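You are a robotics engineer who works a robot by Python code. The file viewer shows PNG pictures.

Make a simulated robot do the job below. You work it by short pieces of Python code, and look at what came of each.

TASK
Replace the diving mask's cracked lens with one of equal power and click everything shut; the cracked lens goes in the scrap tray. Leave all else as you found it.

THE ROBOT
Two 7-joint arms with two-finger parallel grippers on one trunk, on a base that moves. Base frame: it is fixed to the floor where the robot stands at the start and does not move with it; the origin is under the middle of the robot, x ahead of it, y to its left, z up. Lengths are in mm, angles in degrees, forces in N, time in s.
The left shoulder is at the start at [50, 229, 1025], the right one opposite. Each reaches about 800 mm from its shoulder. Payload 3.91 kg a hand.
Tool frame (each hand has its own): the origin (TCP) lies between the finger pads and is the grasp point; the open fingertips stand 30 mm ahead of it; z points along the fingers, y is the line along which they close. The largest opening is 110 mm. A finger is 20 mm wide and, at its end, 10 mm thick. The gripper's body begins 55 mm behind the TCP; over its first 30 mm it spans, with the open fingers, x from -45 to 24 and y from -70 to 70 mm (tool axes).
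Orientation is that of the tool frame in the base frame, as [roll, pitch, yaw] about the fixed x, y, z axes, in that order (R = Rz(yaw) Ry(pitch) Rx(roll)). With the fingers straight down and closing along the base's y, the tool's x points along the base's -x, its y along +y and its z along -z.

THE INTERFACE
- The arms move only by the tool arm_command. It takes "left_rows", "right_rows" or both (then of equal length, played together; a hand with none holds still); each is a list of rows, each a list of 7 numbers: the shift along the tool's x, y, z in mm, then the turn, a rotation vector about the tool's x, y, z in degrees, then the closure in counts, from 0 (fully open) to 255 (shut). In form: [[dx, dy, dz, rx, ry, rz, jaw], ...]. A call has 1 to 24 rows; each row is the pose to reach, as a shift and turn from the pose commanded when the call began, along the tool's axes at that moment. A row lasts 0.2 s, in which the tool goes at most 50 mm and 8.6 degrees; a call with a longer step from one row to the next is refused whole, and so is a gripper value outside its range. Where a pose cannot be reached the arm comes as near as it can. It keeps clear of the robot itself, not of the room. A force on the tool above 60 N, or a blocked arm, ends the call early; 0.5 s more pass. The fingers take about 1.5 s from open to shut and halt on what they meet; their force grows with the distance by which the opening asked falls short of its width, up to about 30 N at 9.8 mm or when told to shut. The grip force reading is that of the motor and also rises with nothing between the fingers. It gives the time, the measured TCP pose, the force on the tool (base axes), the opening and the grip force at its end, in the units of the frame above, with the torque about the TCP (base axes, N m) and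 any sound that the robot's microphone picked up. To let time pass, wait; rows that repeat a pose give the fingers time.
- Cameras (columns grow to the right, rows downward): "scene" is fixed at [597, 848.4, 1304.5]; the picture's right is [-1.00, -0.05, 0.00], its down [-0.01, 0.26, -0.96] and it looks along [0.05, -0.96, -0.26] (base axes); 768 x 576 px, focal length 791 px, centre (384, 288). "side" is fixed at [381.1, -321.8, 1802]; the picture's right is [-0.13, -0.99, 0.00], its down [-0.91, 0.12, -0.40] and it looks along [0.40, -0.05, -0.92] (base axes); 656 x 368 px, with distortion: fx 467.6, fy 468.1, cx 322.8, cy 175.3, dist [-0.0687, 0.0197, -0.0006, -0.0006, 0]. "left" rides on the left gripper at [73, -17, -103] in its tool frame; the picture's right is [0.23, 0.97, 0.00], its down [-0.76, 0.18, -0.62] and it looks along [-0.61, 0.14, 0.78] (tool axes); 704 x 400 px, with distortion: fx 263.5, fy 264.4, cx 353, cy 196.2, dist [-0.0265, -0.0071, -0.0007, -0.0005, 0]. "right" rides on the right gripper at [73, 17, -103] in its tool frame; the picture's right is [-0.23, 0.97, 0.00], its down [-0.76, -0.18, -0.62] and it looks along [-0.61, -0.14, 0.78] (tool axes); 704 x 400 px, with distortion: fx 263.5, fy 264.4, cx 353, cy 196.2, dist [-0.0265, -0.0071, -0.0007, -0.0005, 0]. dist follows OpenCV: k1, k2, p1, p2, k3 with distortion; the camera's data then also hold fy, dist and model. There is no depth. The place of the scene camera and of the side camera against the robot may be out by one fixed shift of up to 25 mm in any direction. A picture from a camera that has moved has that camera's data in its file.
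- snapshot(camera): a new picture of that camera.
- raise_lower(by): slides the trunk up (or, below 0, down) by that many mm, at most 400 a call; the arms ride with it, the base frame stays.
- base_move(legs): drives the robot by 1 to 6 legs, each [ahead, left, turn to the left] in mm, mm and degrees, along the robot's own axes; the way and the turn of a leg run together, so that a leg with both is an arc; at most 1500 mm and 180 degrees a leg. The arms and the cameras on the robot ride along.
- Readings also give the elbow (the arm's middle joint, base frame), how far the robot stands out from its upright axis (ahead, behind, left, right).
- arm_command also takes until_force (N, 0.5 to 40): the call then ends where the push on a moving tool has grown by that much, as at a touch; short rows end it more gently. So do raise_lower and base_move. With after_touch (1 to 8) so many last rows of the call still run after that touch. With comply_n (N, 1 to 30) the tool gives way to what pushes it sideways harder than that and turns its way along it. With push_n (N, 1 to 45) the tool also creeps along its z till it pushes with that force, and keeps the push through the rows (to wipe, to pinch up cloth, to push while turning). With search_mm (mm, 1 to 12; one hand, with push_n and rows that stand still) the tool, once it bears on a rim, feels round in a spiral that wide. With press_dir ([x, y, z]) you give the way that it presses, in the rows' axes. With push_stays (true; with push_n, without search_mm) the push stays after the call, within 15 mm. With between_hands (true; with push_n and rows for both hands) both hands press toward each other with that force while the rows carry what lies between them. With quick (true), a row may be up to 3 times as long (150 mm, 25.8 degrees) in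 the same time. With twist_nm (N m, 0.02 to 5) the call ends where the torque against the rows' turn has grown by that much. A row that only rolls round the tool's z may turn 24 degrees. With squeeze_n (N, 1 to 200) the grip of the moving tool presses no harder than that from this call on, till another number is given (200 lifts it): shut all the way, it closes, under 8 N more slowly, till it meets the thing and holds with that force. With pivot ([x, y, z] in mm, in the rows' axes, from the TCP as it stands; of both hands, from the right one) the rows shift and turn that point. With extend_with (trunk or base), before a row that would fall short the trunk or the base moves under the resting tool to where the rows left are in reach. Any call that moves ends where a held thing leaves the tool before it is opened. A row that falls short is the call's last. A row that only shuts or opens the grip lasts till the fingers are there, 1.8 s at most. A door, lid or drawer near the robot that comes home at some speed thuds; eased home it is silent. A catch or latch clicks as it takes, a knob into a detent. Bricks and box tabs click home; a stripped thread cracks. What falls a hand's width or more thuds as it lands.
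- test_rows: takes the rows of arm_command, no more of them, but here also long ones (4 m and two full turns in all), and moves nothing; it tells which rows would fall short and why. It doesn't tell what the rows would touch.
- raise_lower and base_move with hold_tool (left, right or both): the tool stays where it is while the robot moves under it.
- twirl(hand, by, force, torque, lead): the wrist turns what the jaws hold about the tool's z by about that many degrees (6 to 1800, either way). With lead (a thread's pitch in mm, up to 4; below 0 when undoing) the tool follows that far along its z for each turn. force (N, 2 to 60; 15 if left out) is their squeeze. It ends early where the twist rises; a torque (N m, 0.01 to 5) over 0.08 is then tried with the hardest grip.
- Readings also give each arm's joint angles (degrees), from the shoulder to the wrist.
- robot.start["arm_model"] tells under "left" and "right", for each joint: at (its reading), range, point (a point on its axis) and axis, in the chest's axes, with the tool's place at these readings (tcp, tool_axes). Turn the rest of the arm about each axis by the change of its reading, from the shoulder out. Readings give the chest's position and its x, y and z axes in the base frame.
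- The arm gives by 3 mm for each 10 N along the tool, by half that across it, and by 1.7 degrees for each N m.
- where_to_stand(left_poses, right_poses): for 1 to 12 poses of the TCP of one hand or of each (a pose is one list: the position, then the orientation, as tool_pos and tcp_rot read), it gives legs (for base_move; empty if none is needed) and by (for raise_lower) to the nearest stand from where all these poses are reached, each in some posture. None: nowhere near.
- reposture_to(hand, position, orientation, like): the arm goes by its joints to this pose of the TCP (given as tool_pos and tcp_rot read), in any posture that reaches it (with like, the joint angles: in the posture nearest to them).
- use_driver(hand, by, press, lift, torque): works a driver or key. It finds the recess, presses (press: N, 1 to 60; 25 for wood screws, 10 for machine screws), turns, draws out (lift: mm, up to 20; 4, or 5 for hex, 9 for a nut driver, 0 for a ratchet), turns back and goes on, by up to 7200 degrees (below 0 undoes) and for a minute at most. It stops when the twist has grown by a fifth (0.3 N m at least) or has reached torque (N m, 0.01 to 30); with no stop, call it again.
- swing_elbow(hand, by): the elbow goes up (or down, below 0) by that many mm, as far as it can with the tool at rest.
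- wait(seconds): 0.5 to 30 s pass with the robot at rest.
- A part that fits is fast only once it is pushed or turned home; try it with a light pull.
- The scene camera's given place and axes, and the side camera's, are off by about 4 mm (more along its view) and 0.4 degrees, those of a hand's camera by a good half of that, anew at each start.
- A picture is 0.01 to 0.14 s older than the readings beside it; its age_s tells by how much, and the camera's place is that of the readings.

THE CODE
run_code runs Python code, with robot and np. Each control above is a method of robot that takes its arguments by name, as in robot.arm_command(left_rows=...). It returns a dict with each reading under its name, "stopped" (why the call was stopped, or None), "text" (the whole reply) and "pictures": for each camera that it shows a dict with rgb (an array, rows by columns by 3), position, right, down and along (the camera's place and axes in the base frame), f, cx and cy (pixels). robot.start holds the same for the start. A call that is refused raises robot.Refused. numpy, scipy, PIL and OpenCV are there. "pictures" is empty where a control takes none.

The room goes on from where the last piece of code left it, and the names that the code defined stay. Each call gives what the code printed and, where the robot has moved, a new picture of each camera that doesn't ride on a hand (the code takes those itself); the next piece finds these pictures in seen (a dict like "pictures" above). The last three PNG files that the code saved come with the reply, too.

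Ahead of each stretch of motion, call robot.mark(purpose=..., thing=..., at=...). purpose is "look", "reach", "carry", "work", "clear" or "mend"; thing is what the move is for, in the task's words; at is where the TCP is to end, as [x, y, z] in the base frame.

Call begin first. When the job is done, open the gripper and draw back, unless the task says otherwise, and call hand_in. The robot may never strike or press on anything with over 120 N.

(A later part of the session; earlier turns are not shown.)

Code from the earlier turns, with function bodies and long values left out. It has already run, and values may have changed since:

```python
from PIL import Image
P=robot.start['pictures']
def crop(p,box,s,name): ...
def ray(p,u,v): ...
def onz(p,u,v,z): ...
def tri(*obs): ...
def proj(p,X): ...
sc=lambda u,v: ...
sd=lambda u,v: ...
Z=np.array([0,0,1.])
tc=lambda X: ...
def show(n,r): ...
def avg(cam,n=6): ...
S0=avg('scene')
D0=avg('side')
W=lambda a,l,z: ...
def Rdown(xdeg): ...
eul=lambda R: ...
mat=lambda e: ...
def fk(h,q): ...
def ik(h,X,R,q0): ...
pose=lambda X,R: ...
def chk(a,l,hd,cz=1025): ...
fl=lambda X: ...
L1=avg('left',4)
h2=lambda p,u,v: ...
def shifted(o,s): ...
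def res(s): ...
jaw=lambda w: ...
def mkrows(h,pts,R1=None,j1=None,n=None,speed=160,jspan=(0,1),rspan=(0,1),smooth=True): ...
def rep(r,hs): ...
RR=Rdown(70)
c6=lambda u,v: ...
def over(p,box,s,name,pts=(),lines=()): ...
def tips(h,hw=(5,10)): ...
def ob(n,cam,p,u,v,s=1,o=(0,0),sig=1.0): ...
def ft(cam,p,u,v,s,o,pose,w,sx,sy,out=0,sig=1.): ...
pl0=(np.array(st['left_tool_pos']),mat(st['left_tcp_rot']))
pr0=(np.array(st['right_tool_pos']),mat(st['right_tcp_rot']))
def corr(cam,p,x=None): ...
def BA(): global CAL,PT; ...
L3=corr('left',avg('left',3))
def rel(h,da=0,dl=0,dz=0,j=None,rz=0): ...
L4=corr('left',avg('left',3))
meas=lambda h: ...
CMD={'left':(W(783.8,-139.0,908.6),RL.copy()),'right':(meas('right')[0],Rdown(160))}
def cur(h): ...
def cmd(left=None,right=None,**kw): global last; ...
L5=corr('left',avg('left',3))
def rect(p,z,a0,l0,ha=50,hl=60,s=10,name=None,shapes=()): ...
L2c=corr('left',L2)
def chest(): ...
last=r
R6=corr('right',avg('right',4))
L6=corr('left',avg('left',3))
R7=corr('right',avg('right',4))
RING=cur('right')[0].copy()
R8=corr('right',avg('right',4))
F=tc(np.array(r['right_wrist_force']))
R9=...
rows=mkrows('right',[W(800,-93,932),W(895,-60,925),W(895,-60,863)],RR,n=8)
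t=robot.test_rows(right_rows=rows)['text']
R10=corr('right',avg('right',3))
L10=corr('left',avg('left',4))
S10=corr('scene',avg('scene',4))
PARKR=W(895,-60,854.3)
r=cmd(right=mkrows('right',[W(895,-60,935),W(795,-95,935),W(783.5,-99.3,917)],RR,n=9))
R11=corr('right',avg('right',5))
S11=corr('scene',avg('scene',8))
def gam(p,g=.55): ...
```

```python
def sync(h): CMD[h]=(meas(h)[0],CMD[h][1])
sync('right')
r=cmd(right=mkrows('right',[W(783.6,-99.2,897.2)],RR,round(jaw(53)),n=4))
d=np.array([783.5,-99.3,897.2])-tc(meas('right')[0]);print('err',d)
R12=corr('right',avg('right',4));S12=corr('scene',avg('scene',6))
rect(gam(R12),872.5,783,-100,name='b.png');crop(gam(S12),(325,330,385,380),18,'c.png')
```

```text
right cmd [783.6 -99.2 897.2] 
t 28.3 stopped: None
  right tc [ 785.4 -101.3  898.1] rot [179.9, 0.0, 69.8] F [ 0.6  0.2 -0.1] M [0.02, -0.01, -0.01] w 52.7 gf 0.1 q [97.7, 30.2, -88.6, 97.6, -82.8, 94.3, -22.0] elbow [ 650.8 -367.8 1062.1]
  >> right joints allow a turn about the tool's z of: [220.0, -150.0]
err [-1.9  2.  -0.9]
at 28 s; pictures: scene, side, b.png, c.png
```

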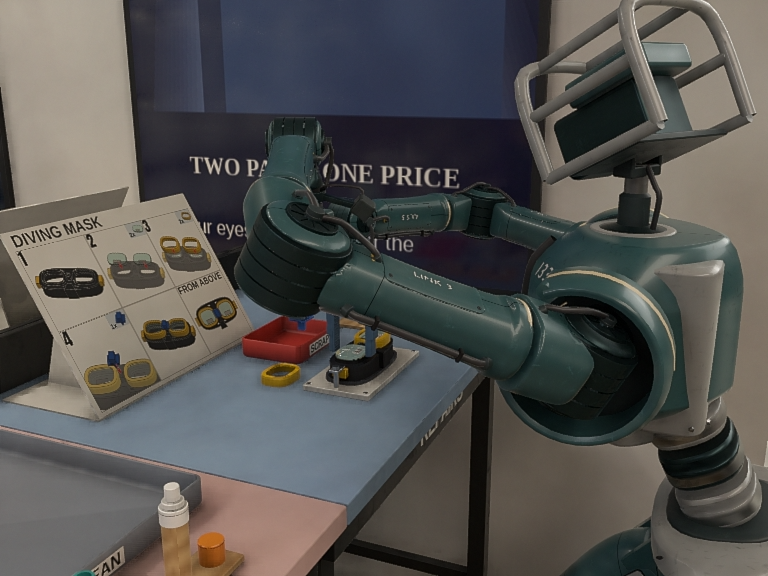

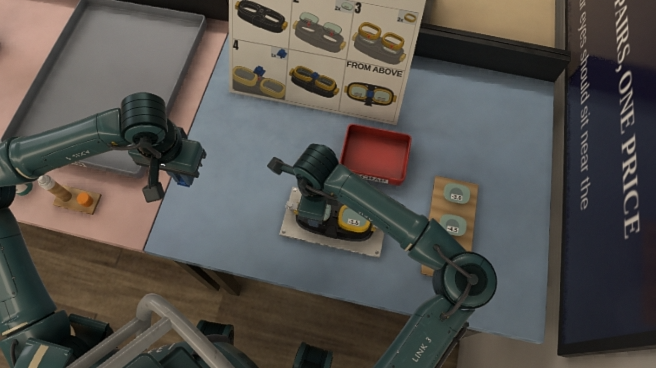

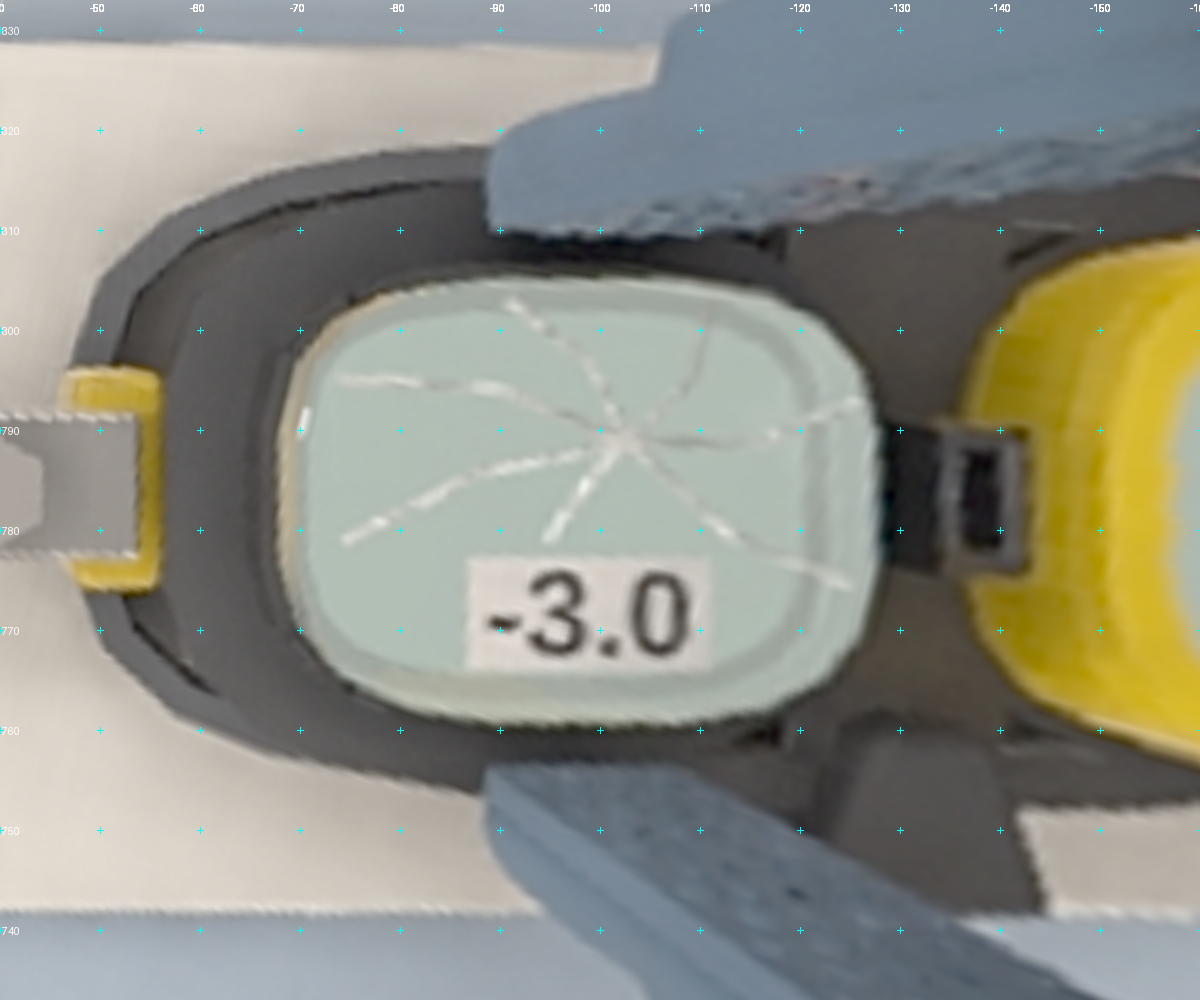

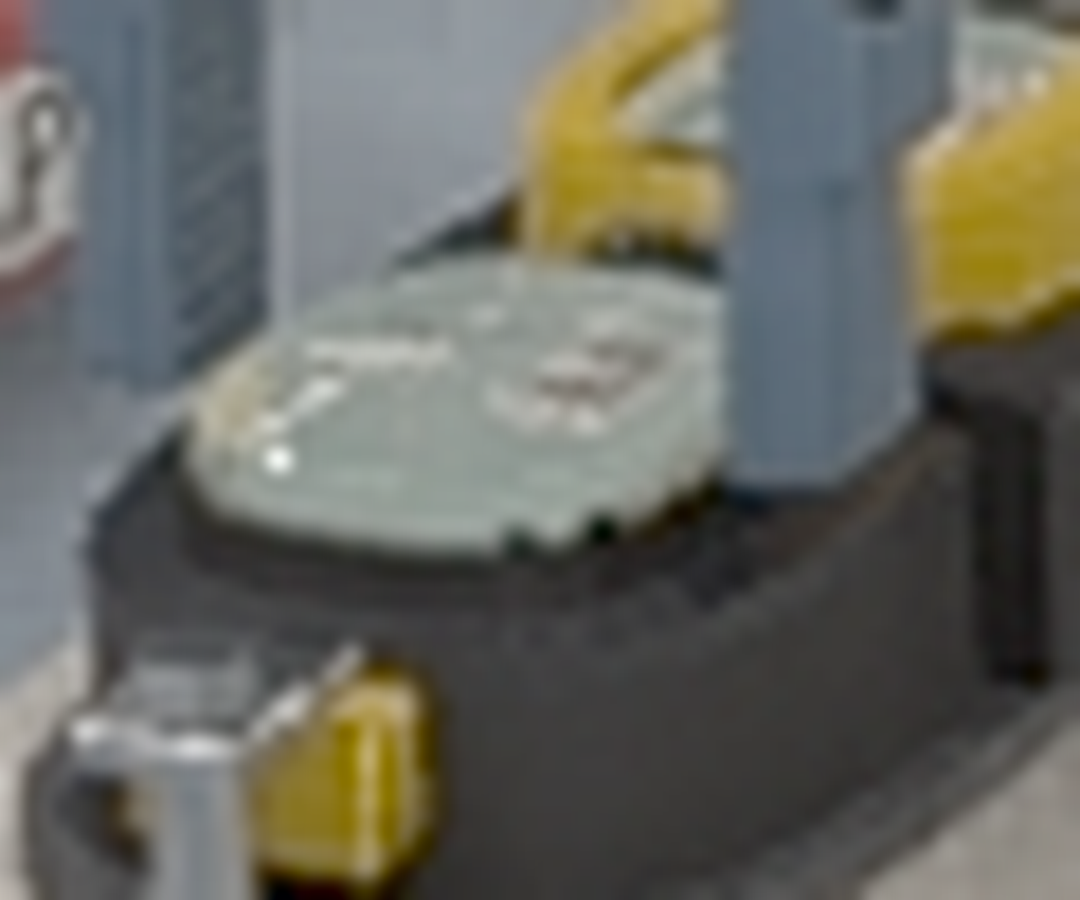

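```python
def camtcp(cam,p):
    # TCP implied by a corrected picture's camera pose
    p0=corr(cam,P[cam]);t0,R0=(pl0 if cam=='left' else pr0)
    R0=Rdown(180);M0=np.stack([p0['right'],p0['down'],p0['along']],1)
    off=np.array([73,17 if cam=='right' else -17,-103.])+R0.T@(p0['position']-P[cam]['position'])
    R=np.stack([p['right'],p['down'],p['along']],1)@M0.T@R0
    return p['position']-R@off,R
c,Rb=chest();print(c)
for n,p,q in [('R6',R6,[105.4, 28.6, -86.9, 93.4, -75.8, 99.4, -23.6]),('R7',R7,[98.6, 30.2, -90.4, 98.3, -82.2, 92.8, -21.7]),('R8',R8,[98.6, 29.9, -90.4, 97.6, -82.3, 92.9, -21.8]),('R9',R9,[101.3, 29.1, -88.5, 96.0, -79.4, 96.2, -22.2]),('R10',R10,[93.4, 11.5, -92.3, 61.1, -86.5, 90.1, -40.3]),('R11',R11,[99.5, 29.4, -87.6, 96.6, -81.1, 96.0, -21.9]),('R12',R12,last['right_joint angles'])]:
    t,R=camtcp('right',p);print(n,tc(t),eul(R).round(1),'fk',tc(Rb@fk('right',q)[0]+c))
for n,p in [('L2',L2c),('L3',L3),('L4',L4),('L5',L5),('L6',L6),('L10',L10)]:
    t,R=camtcp('left',p);print(n,tc(t),eul(R).round(1))
r_=robot.snapshot(camera='right');print(r_['text'])
```

```text
[ 306.6 -115.7 1025. ]
R6 [ 783.9 -100.1  964.3] [-180.    -0.1   69.8] fk [ 785.5 -101.   965.2]
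R7 [780.9 -97.9 893.5] [179.9  -0.1  69.7] fk [ 782.3 -100.8  893.8]
R8 [783.6 -98.8 892.5] [179.9   0.1  69.7] fk [ 785.1 -100.5  894.2]
R9 [783.6 -97.8 923.9] [-179.9    0.1   69.6] fk [784.2 -99.1 924.8]
R10 [894.3 -59.1 853.7] [179.9  -0.   69.8] fk [895.5 -60.  854.7]
R11 [783.6 -97.6 915.2] [179.7  -0.   69.7] fk [784.8 -99.2 916.6]
R12 [ 783.3 -100.3  897. ] [179.9  -0.2  69.7] fk [ 785.  -102.4  897.9]
L2 [ 782.6 -137.8  943. ] [180.   -0.2 160. ]
L3 [ 784.8 -137.5  909.9] [179.9   0.1 159.7]
L4 [ 785.9 -138.9  909.1] [180.    0.1 159.7]
L5 [ 786.  -138.3  941.8] [179.8   0.1 159.8]
L6 [ 742.9  141.2 1034.5] [179.8   0.1 159.7]
L10 [ 742.9  141.4 1034.4] [179.9   0.1 159.7]
taken
at 28 s; pictures: none, as the robot has not moved
```

```python
def est(h):
    c,Rb=chest();c=np.array([306.6,-115.7,c[2]])
    t=camtcp(h,corr(h,robot.snapshot(camera=h)['pictures'][h]))[0]
    return (.75*t+.25*meas(h)[0])
r=cmd(right=[rel('right',j=255)],squeeze_n=14)
R13=corr('right',avg('right',4));rect(gam(R13),872.5,783,-100,name='a.png');print(tc(camtcp('right',R13)[0]))
if 40<r['right_grip_width']<48:
    robot.mark(purpose='carry',thing="cracked lens",at=fl(W(945,-196,858)))
    r=cmd(right=[rel('right',0,0,z) for z in (2,5,9,13.5,18)],until_force=15)
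    R14=corr('right',avg('right',4));S14=corr('scene',avg('scene',6))
    crop(gam(R14),(270,60,450,230),6,'b.png');crop(gam(S14),(325,320,385,375),18,'c.png')
```

```text
right cmd [783.6 -99.2 897.2] 
t 29.4 stopped: None
  right tc [ 784.3 -100.4  897.6] rot [179.9, 0.0, 69.8] F [0.2 0.3 0. ] M [-0.01, 0.02, 0.02] w 43.0 gf 11.2 q [97.7, 30.1, -88.6, 97.6, -82.8, 94.3, -21.9] elbow [ 654.1 -371.3 1062.4]
  >> left_mean force: [0.08, -0.06, -0.02]
  >> right_mean force: [0.18, 0.0, -0.08]
  >> right joints allow a turn about the tool's z of: [220.0, -150.0]
[783.9 -98.8 897.8]
right cmd [783.6 -99.2 915.2] 
t 30.9 stopped: None
  right tc [ 783.6 -100.5  915.8] rot [179.9, 0.0, 69.8] F [ 0.2 -0.7  0. ] M [0.01, -0.04, 0.04] w 42.8 gf 14.4 q [99.4, 29.7, -87.4, 96.7, -81.2, 96.2, -22.2] elbow [ 650.2 -365.6 1072.2]
  >> right joints allow a turn about the tool's z of: [200.0, -150.0]
at 31 s; pictures: scene, side, a.png, b.png, c.png
```

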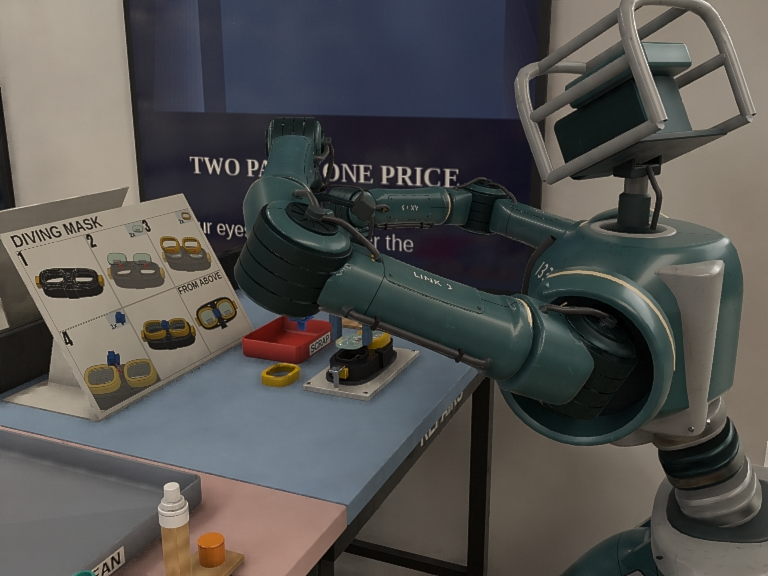

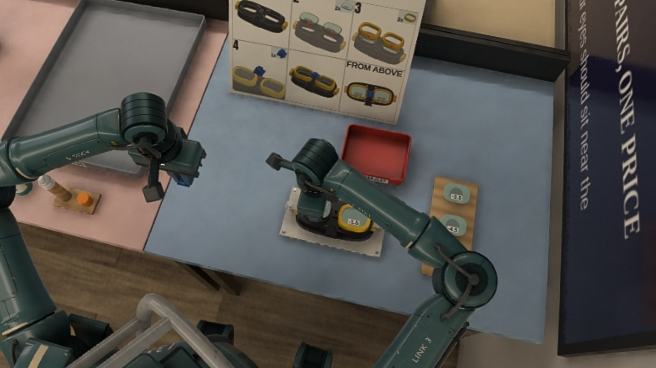

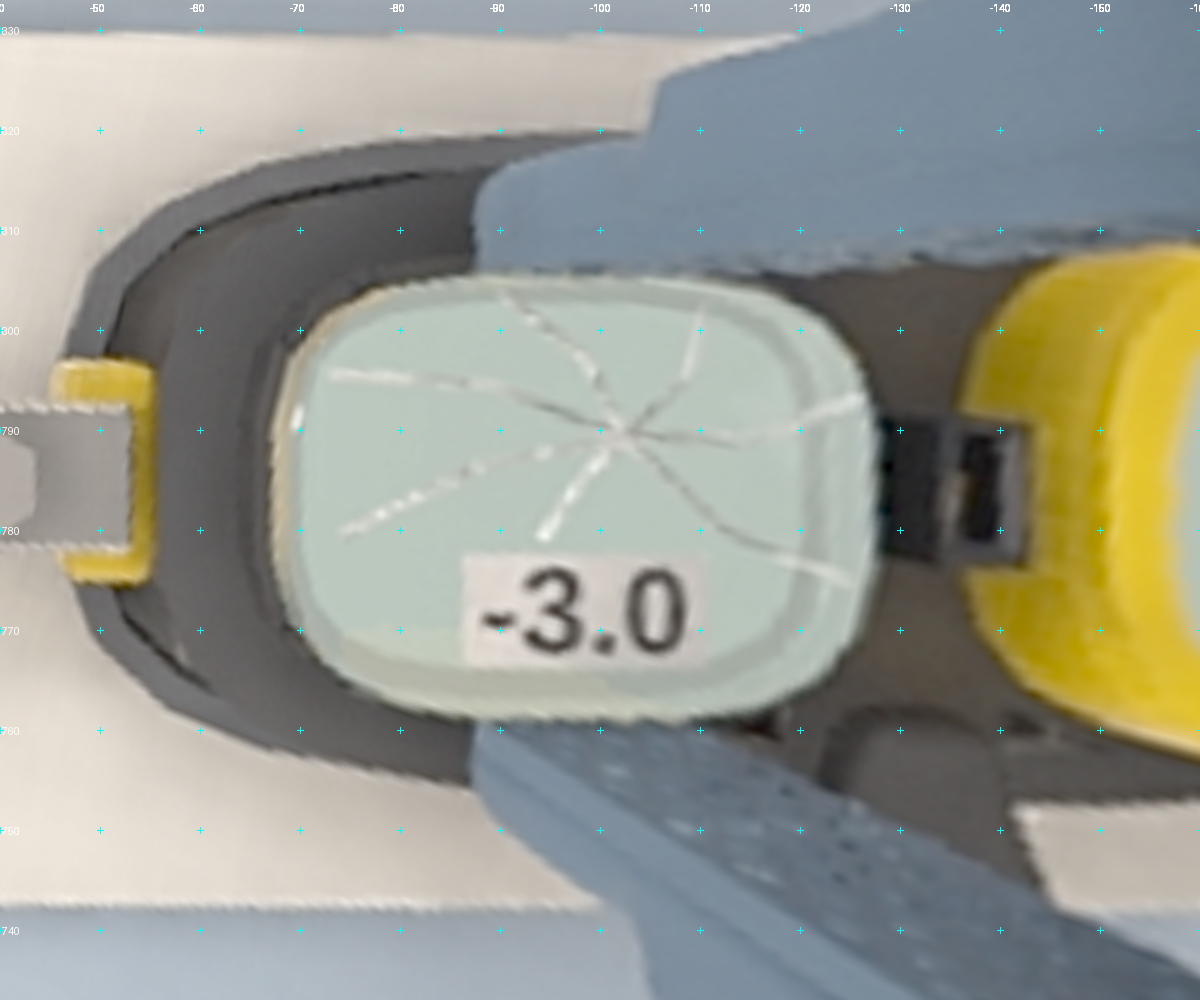

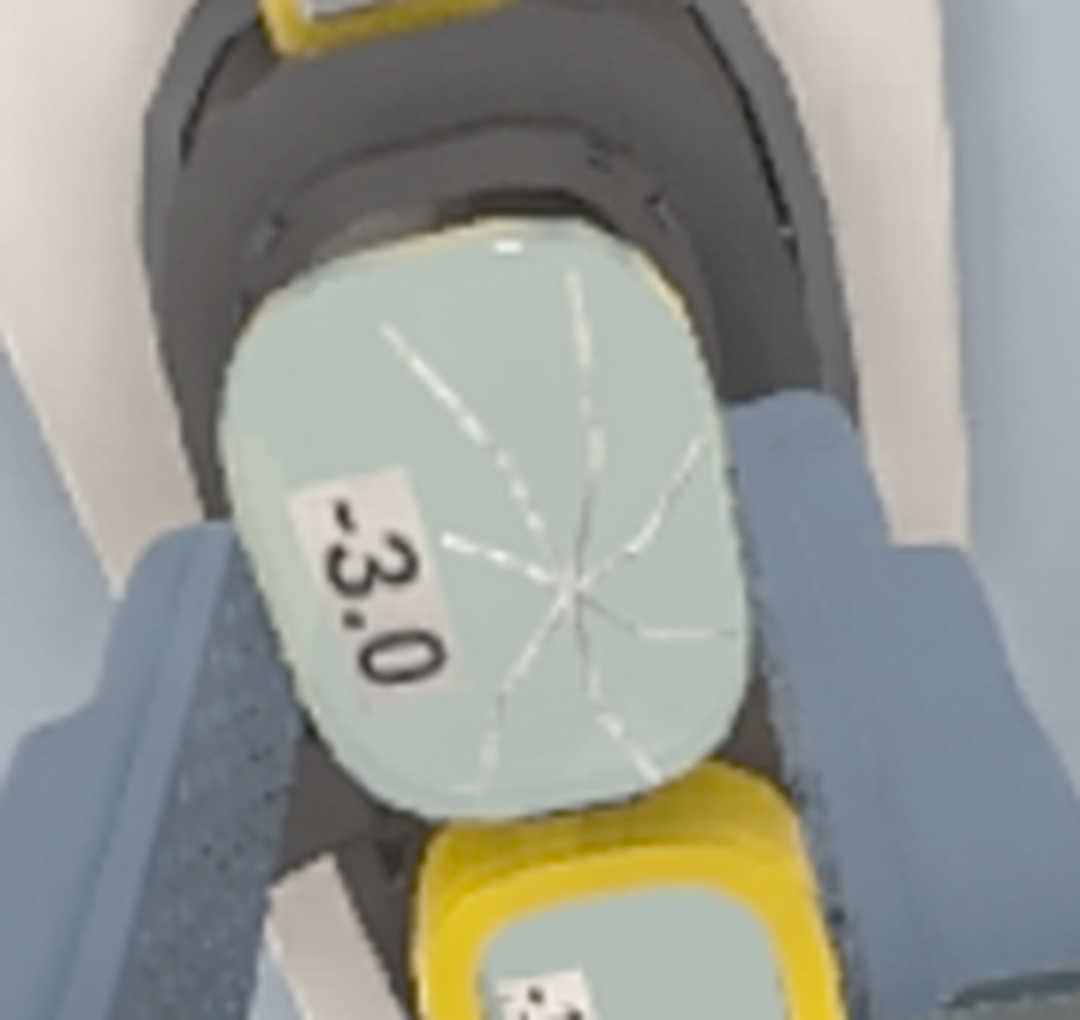

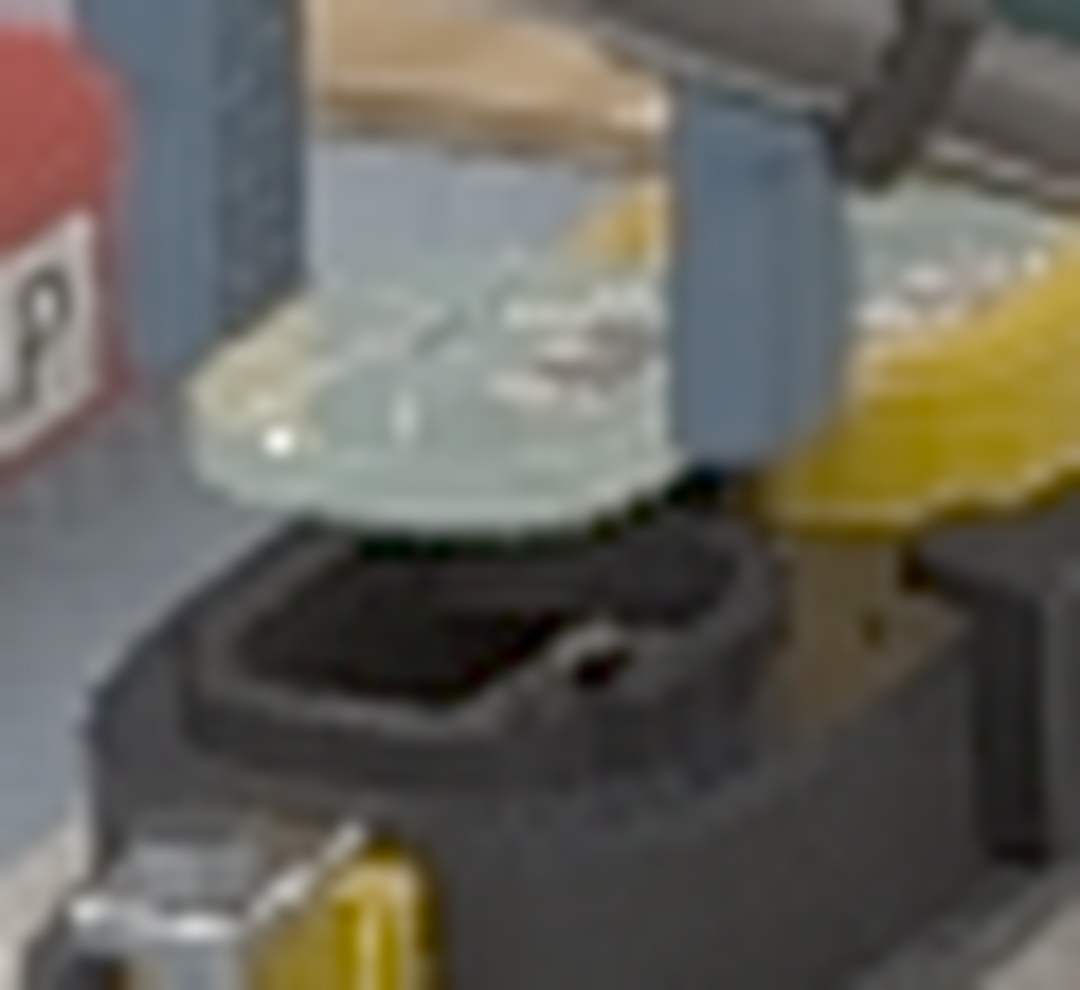

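```python
Dc=corr('side',dict(D0,position=P['side']['position']));Sc=corr('scene',dict(S0,position=P['scene']['position']))
ims=[]
for p in (R6,Dc,Sc,L10):
    rect(p,855,950,-196,ha=80,hl=100,s=3,name='t.png');ims.append(np.array(Image.open('t.png')))
Image.fromarray(np.vstack([np.hstack(ims[:2]),np.hstack(ims[2:])])).save('a.png')
ims=[]
for p in (L2c,Dc,Sc,corr('left',L1)):
    rect(p,844,895,-390,ha=60,hl=70,s=4,name='t.png');ims.append(np.array(Image.open('t.png')))
import os;os.remove('t.png')
Image.fromarray(np.vstack([np.hstack(ims[:2]),np.hstack(ims[2:])])).save('b.png')
```

```text
at 31 s; pictures: a.png, b.png
```

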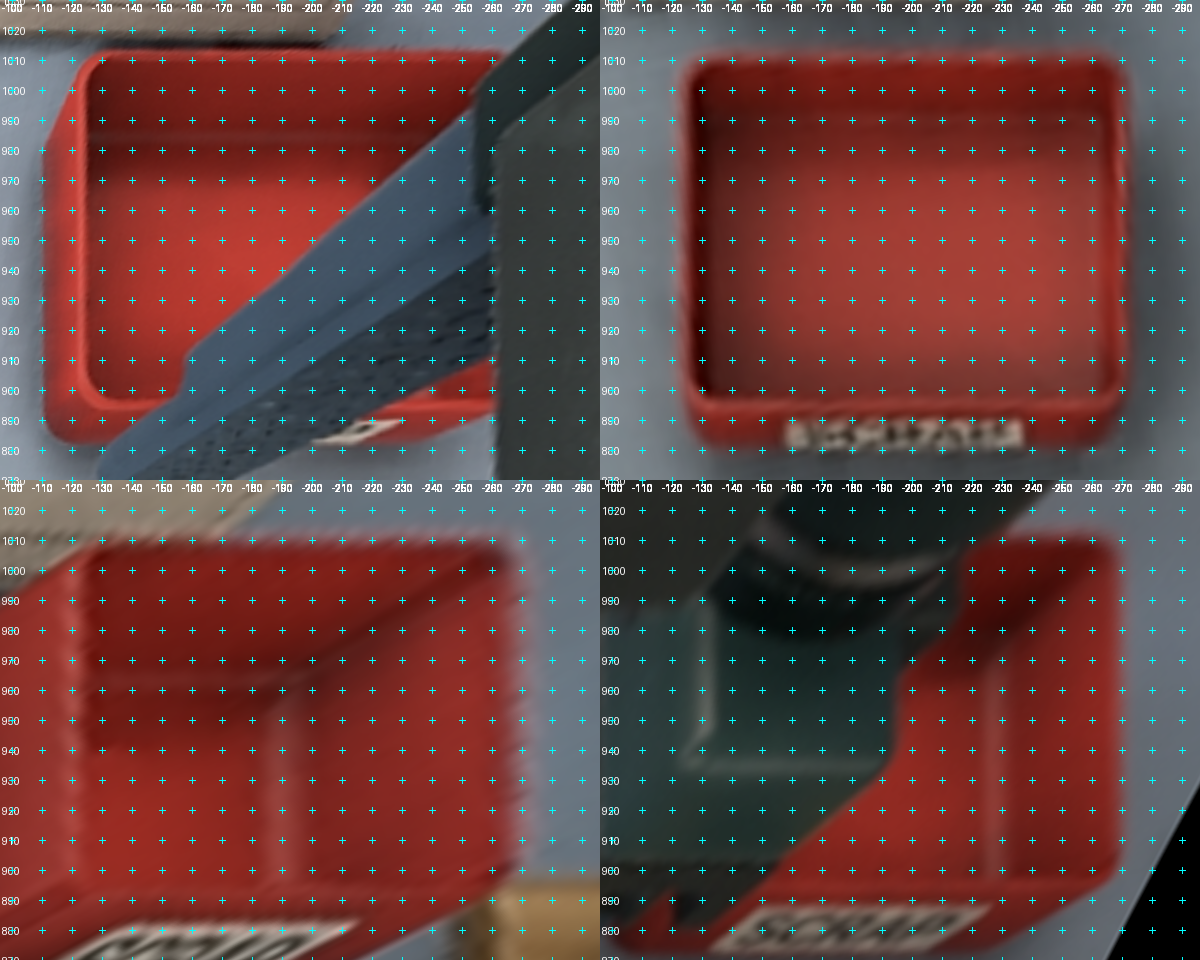

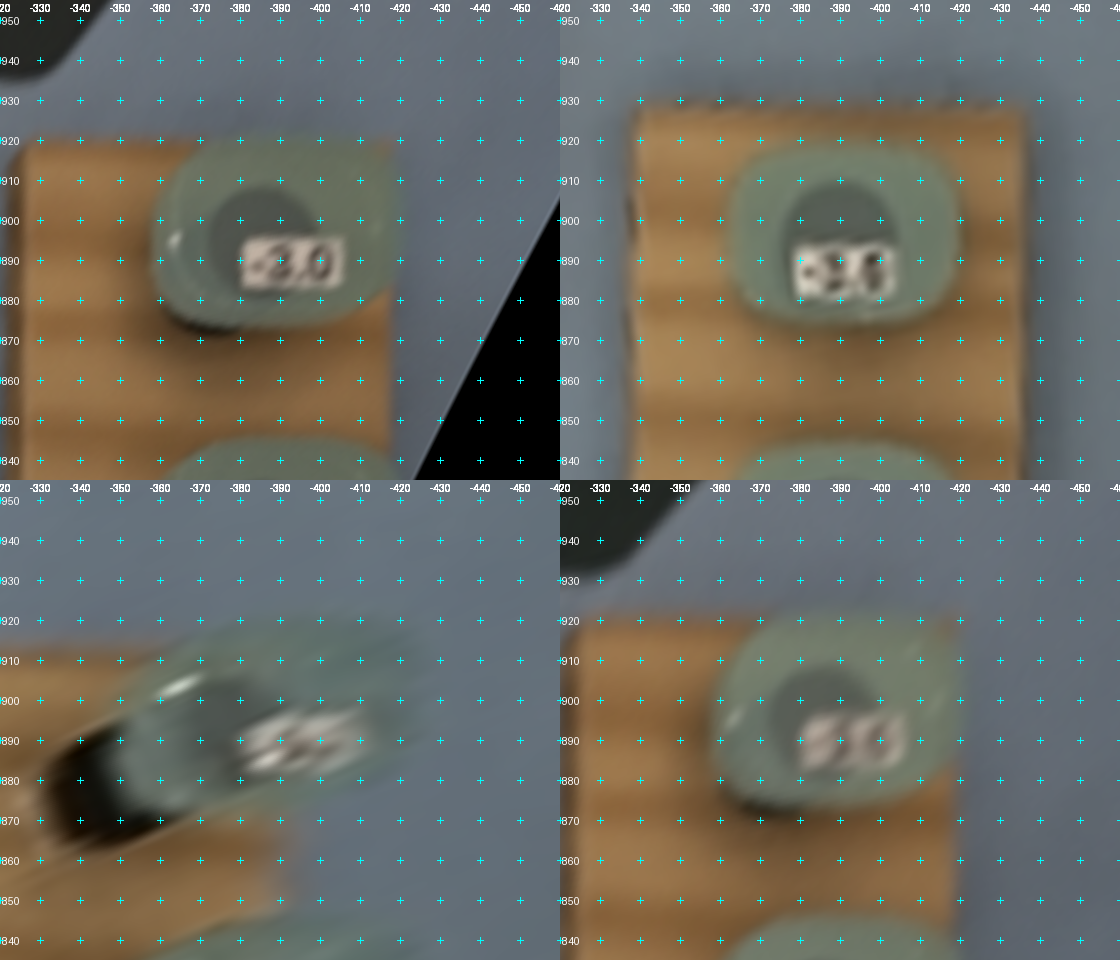

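```python
CMD['right']=(W(783.7,-99.9,915.6),CMD['right'][1])
robot.mark(purpose='carry',thing="cracked lens",at=fl(W(949,-205,856)))
rows=mkrows('right',[W(800,-110,930),W(949,-205,928),W(949,-205,865)],RR,n=9)
t=robot.test_rows(right_rows=rows)['text'];print(t);assert 'every row' in t
r=cmd(right=rows)
assert not r['stopped']
r=cmd(right=[rel('right',0,0,-z) for z in (2.5,4.5,6,7.2,8.4,9.6,10.8,12)],until_force=2.5)
R15=corr('right',avg('right',3));L15=corr('left',avg('left',6));S15=corr('scene',avg('scene',8));D15=corr('side',avg('side',6))
crop(R15,(0,0,704,400),2,'a.png');crop(gam(L15),(30,20,180,130),8,'b.png');crop(gam(S15),(325,330,385,380),18,'c.png')
```

```text
every row is in reach
right cmd [ 949. -205.  865.] 
t 33.1 stopped: None
  right tc [ 945.3 -207.3  865.6] rot [179.9, 0.1, 69.8] F [-0.2  0.3 -0.1] M [0.03, 0.01, 0.01] w 42.8 gf 14.7 q [93.2, 22.0, -90.1, 50.0, -88.6, 92.6, -61.8] elbow [ 670.3 -327.3 1039.3]
  >> right joints allow a turn about the tool's z of: [230.0, -110.0]
right cmd [ 949. -205.  853.] (STOPPED: cmd stale)
t 35.5 stopped: stopped in row 8 (right hand): the force on the tool changed by as much as was asked; the commanded pose now lies on the row's line, as far along as the tool got
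  right tc [ 948.8 -206.   856.2] rot [179.9, 0.0, 69.8] F [-0.3  0.5  0.9] M [0.03, 0.03, 0.0] w 42.8 gf 14.7 q [92.3, 21.5, -90.3, 48.8, -88.9, 91.6, -62.4] elbow [ 669.1 -324.1 1035.4]
  >> right joints allow a turn about the tool's z of: [230.0, -110.0]
  >> stopped in row 8 (right hand): the force on the tool changed by as much as was asked; the commanded pose now lies on the row's line, as far along as the tool got
at 35 s; pictures: scene, side, a.png, b.png, c.png
```

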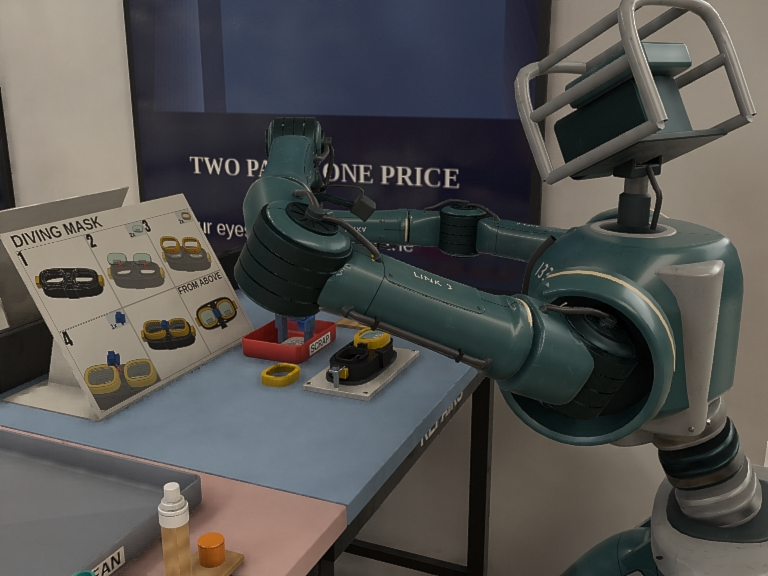

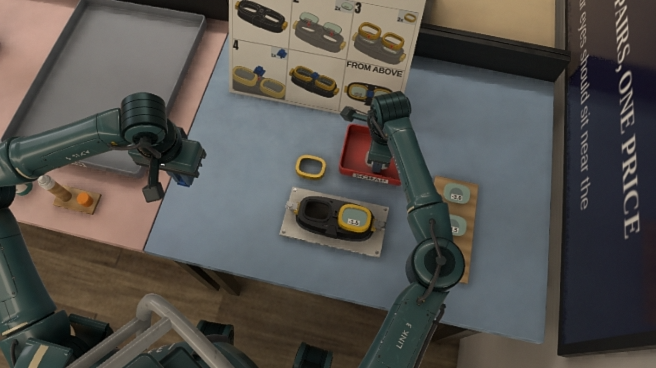

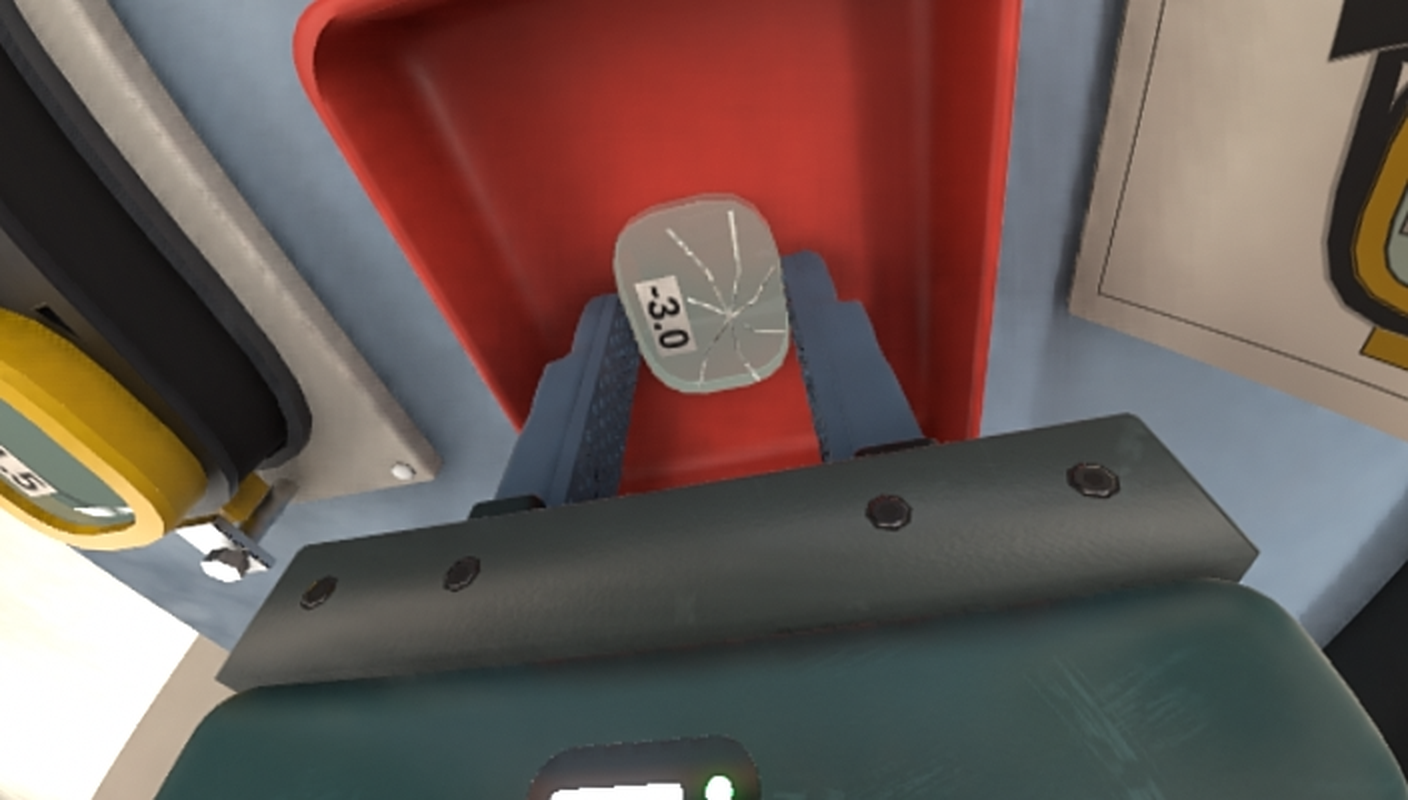

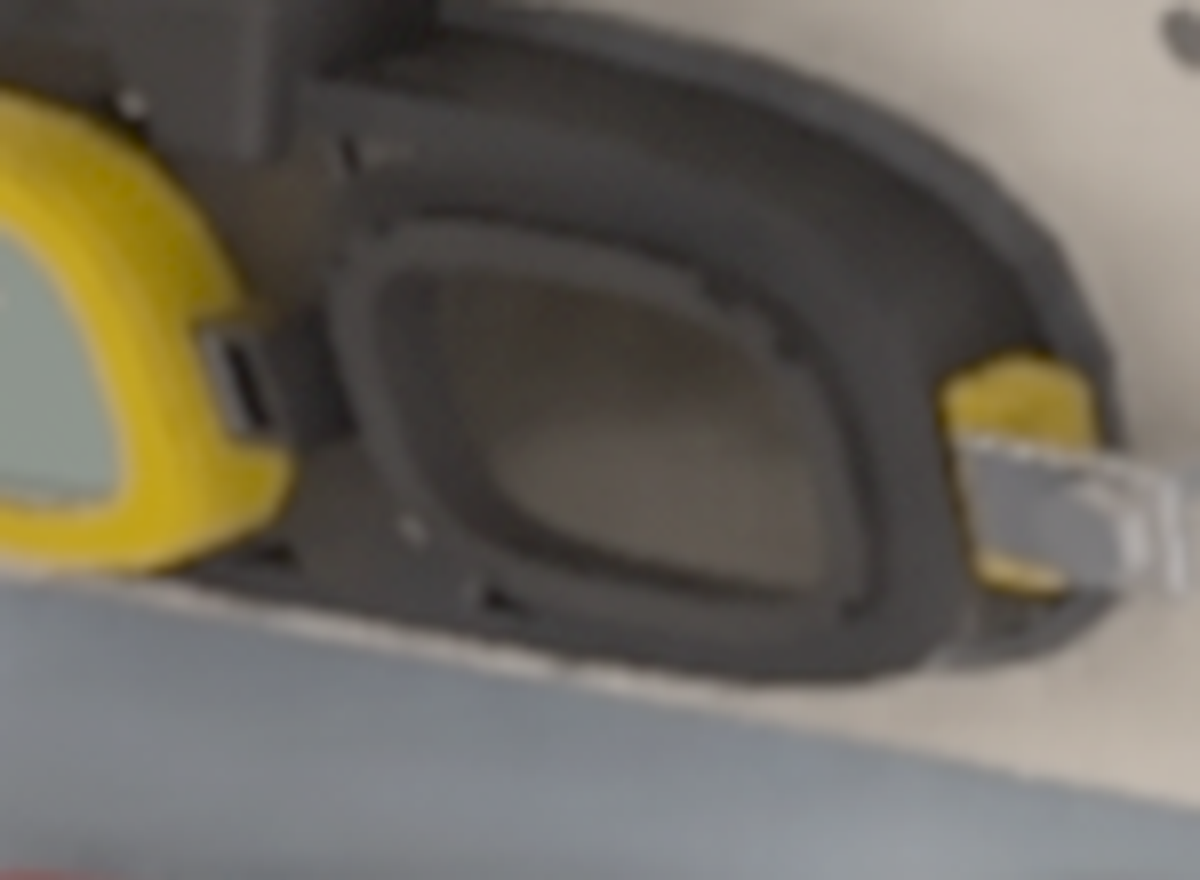

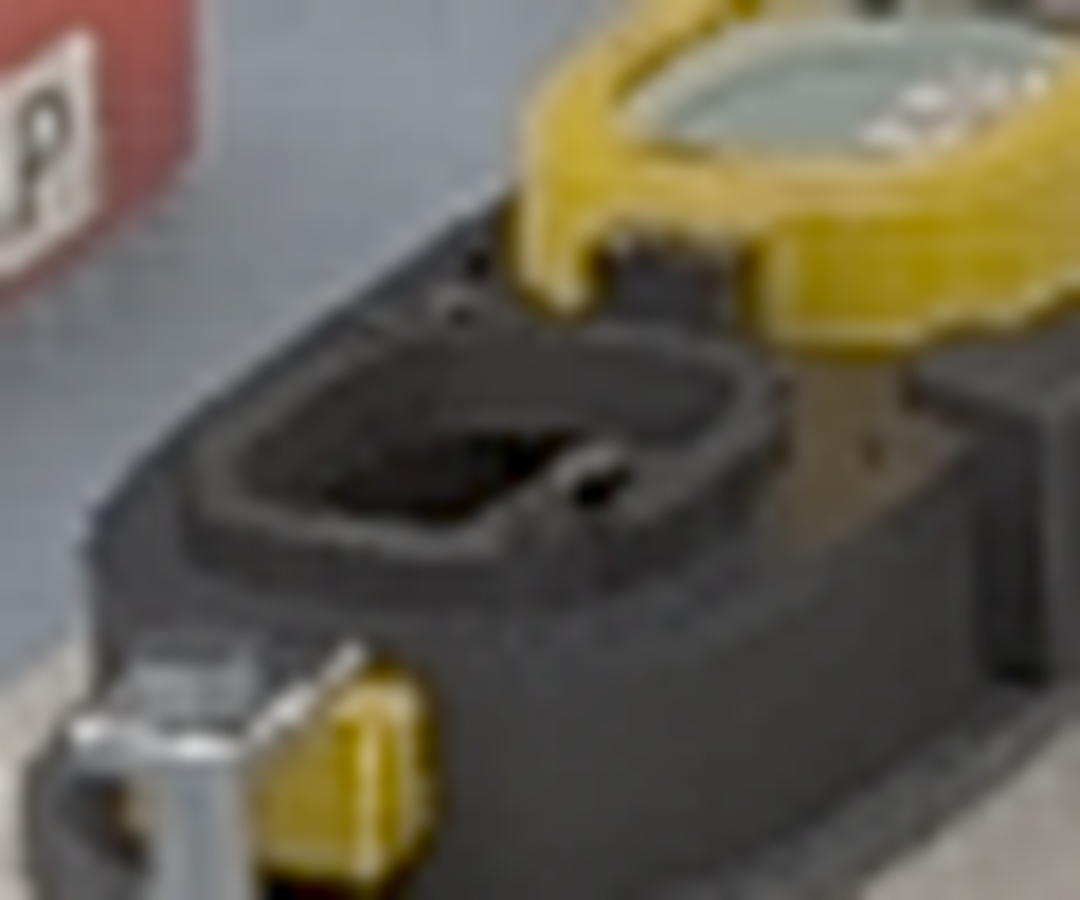

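```python
CMD['right']=(W(949,-205,856),CMD['right'][1])
robot.mark(purpose='clear',thing="cracked lens",at=fl(W(949,-205,905)))
r=cmd(right=[rel('right',j=round(jaw(54)))])
robot.mark(purpose='reach',thing="spare lens -3.0",at=fl(W(897.5,-390.5,870.5)))
rows=mkrows('right',[W(949,-205,925),W(945,-222,930),W(897.5,-390.5,925),W(897.5,-390.5,889)],RR,n=10)
t=robot.test_rows(right_rows=rows)['text'];print(t);assert 'every row' in t
r=cmd(right=rows)
R16=corr('right',avg('right',5));print(tc(camtcp('right',R16)[0]))
crop(R16,(0,0,704,400),2,'a.png');rect(R16,845.7,897,-390,name='b.png')
```

```text
right cmd [ 949. -205.  856.] 
t 36.0 stopped: None
  right tc [ 948.8 -206.   856.2] rot [179.9, 0.0, 69.8] F [-0.1 -0.3  0. ] M [0.01, -0.01, -0.01] w 53.9 gf 0.0 q [92.2, 21.5, -90.3, 48.8, -88.9, 91.6, -62.4] elbow [ 669.1 -324.1 1035.4]
  >> left_mean force: [0.18, -0.44, -0.15]
  >> right_mean force: [-0.12, 0.19, 0.23]
  >> right joints allow a turn about the tool's z of: [230.0, -110.0]
every row is in reach
right cmd [ 897.5 -390.5  889. ] 
t 38.4 stopped: None
  right tc [ 897.2 -391.5  887.6] rot [180.0, 0.0, 69.8] F [ 0.   0.  -0.5] M [0.02, 0.02, -0.01] w 53.9 gf 0.0 q [95.3, 46.7, -88.9, 60.5, -89.3, 95.9, -76.0] elbow [ 603.2 -443.9 1046.3]
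  >> right joints allow a turn about the tool's z of: [240.0, -90.0]
[ 897.1 -390.6  886.6]
at 38 s; pictures: scene, side, a.png, b.png
```

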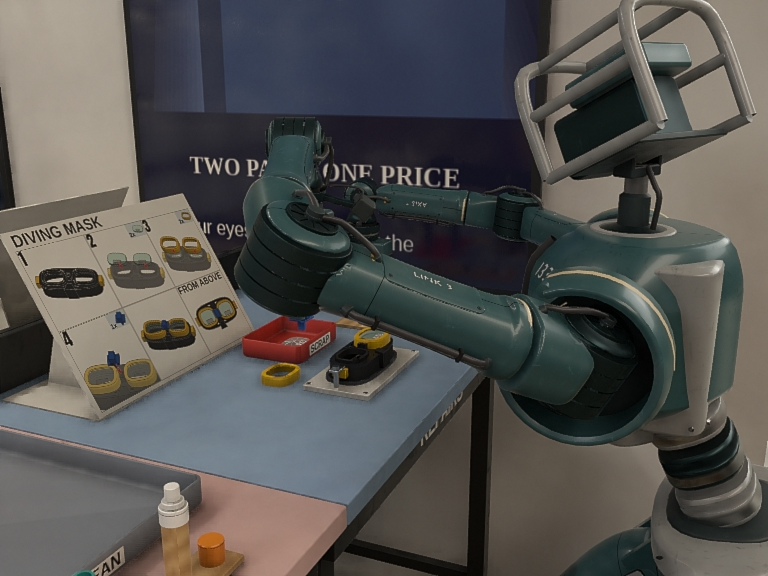

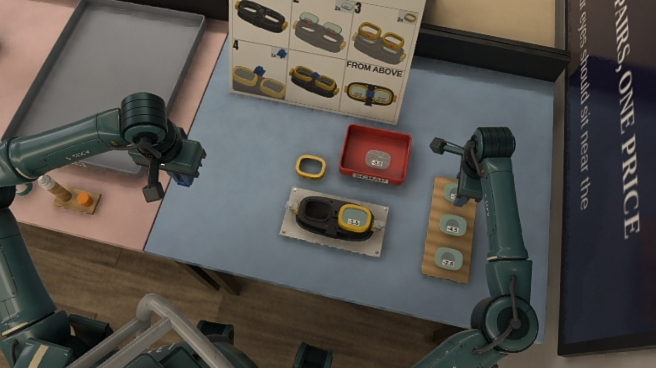

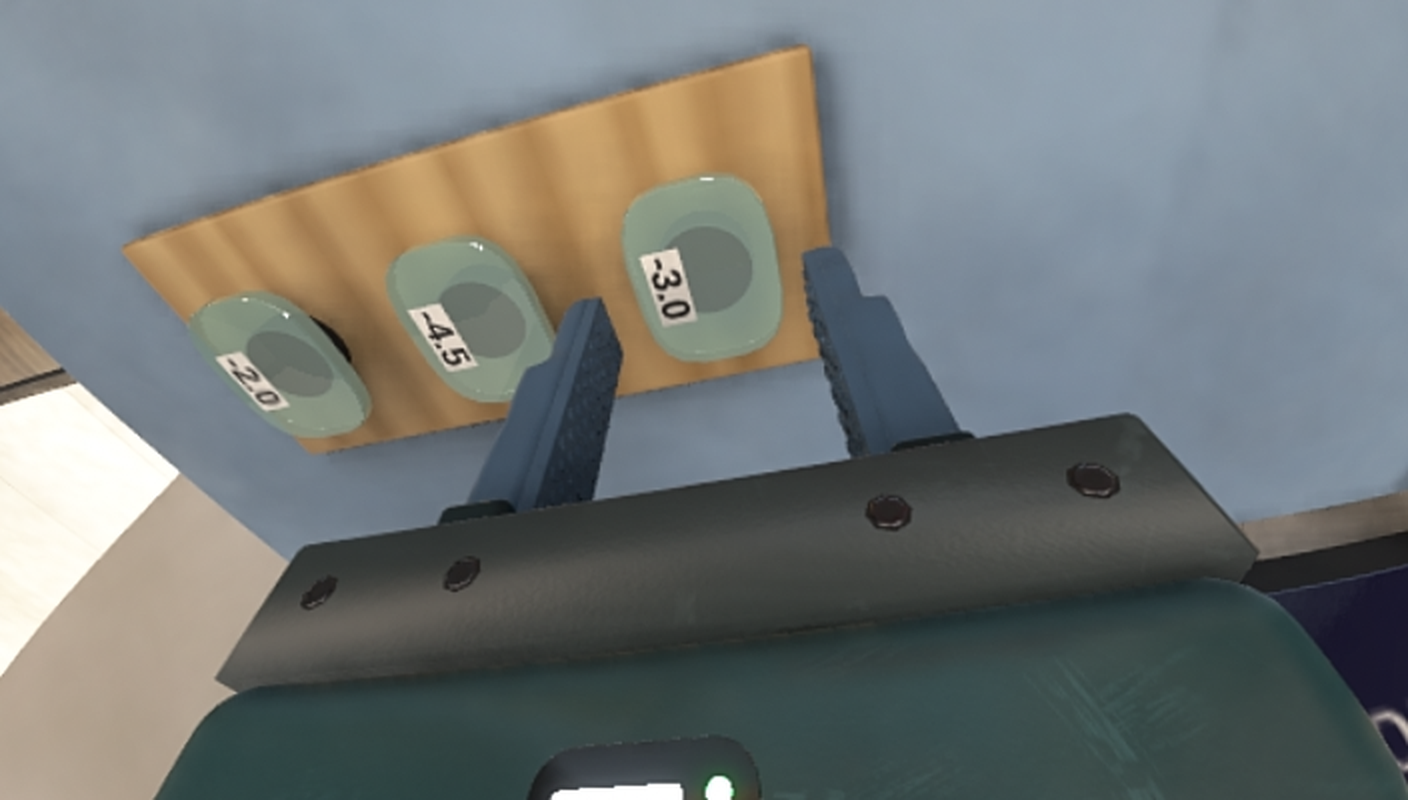

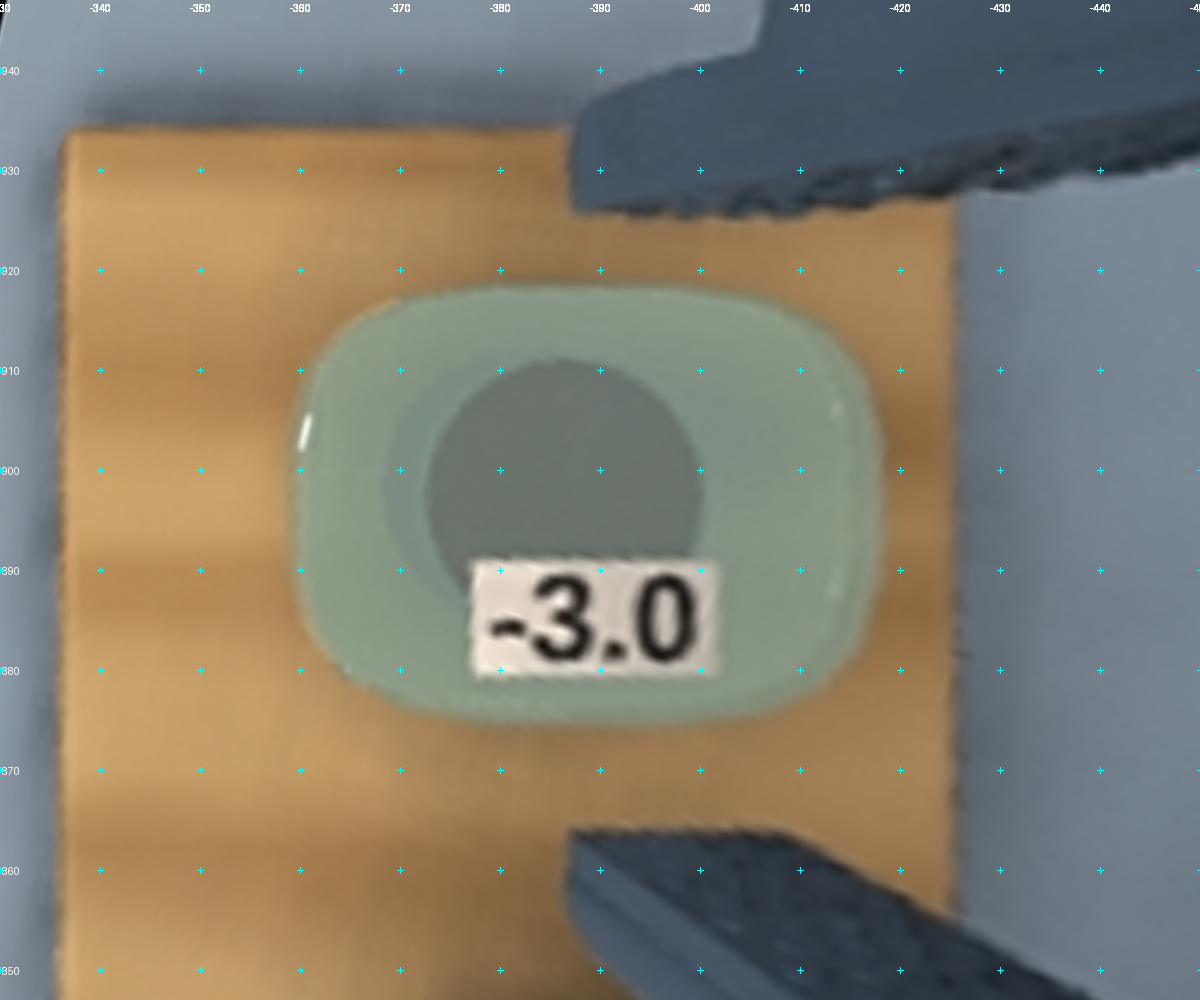

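```python
CMD['right']=(W(897.2,-390.7,887.0),CMD['right'][1])
r=cmd(right=mkrows('right',[W(896.9,-389.8,870.8)],RR,n=4))
R17=corr('right',avg('right',5));print(tc(camtcp('right',R17)[0]))
rect(R17,845.7,897,-390,name='b.png')
def side2(p,q,box,s,name):
    f=lambda p:np.array(Image.fromarray(p['rgb']).crop(box).resize(((box[2]-box[0])*s,(box[3]-box[1])*s),Image.BICUBIC))
    Image.fromarray(np.hstack([f(p),f(q)])).save(name)
side2(R15,R17,(290,85,420,210),6,'a.png')
```

```text
right cmd [ 896.9 -389.8  870.8] 
t 39.7 stopped: None
  right tc [ 897.5 -389.6  872.3] rot [180.0, 0.0, 69.8] F [-0.   0.1  0. ] M [0.0, 0.01, 0.0] w 53.9 gf 0.1 q [93.7, 47.1, -89.1, 61.4, -89.6, 94.3, -75.4] elbow [ 603.1 -443.  1041.2]
  >> right joints allow a turn about the tool's z of: [240.0, -90.0]
[ 895.2 -389.2  871.6]
at 40 s; pictures: scene, side, b.png, a.png
```

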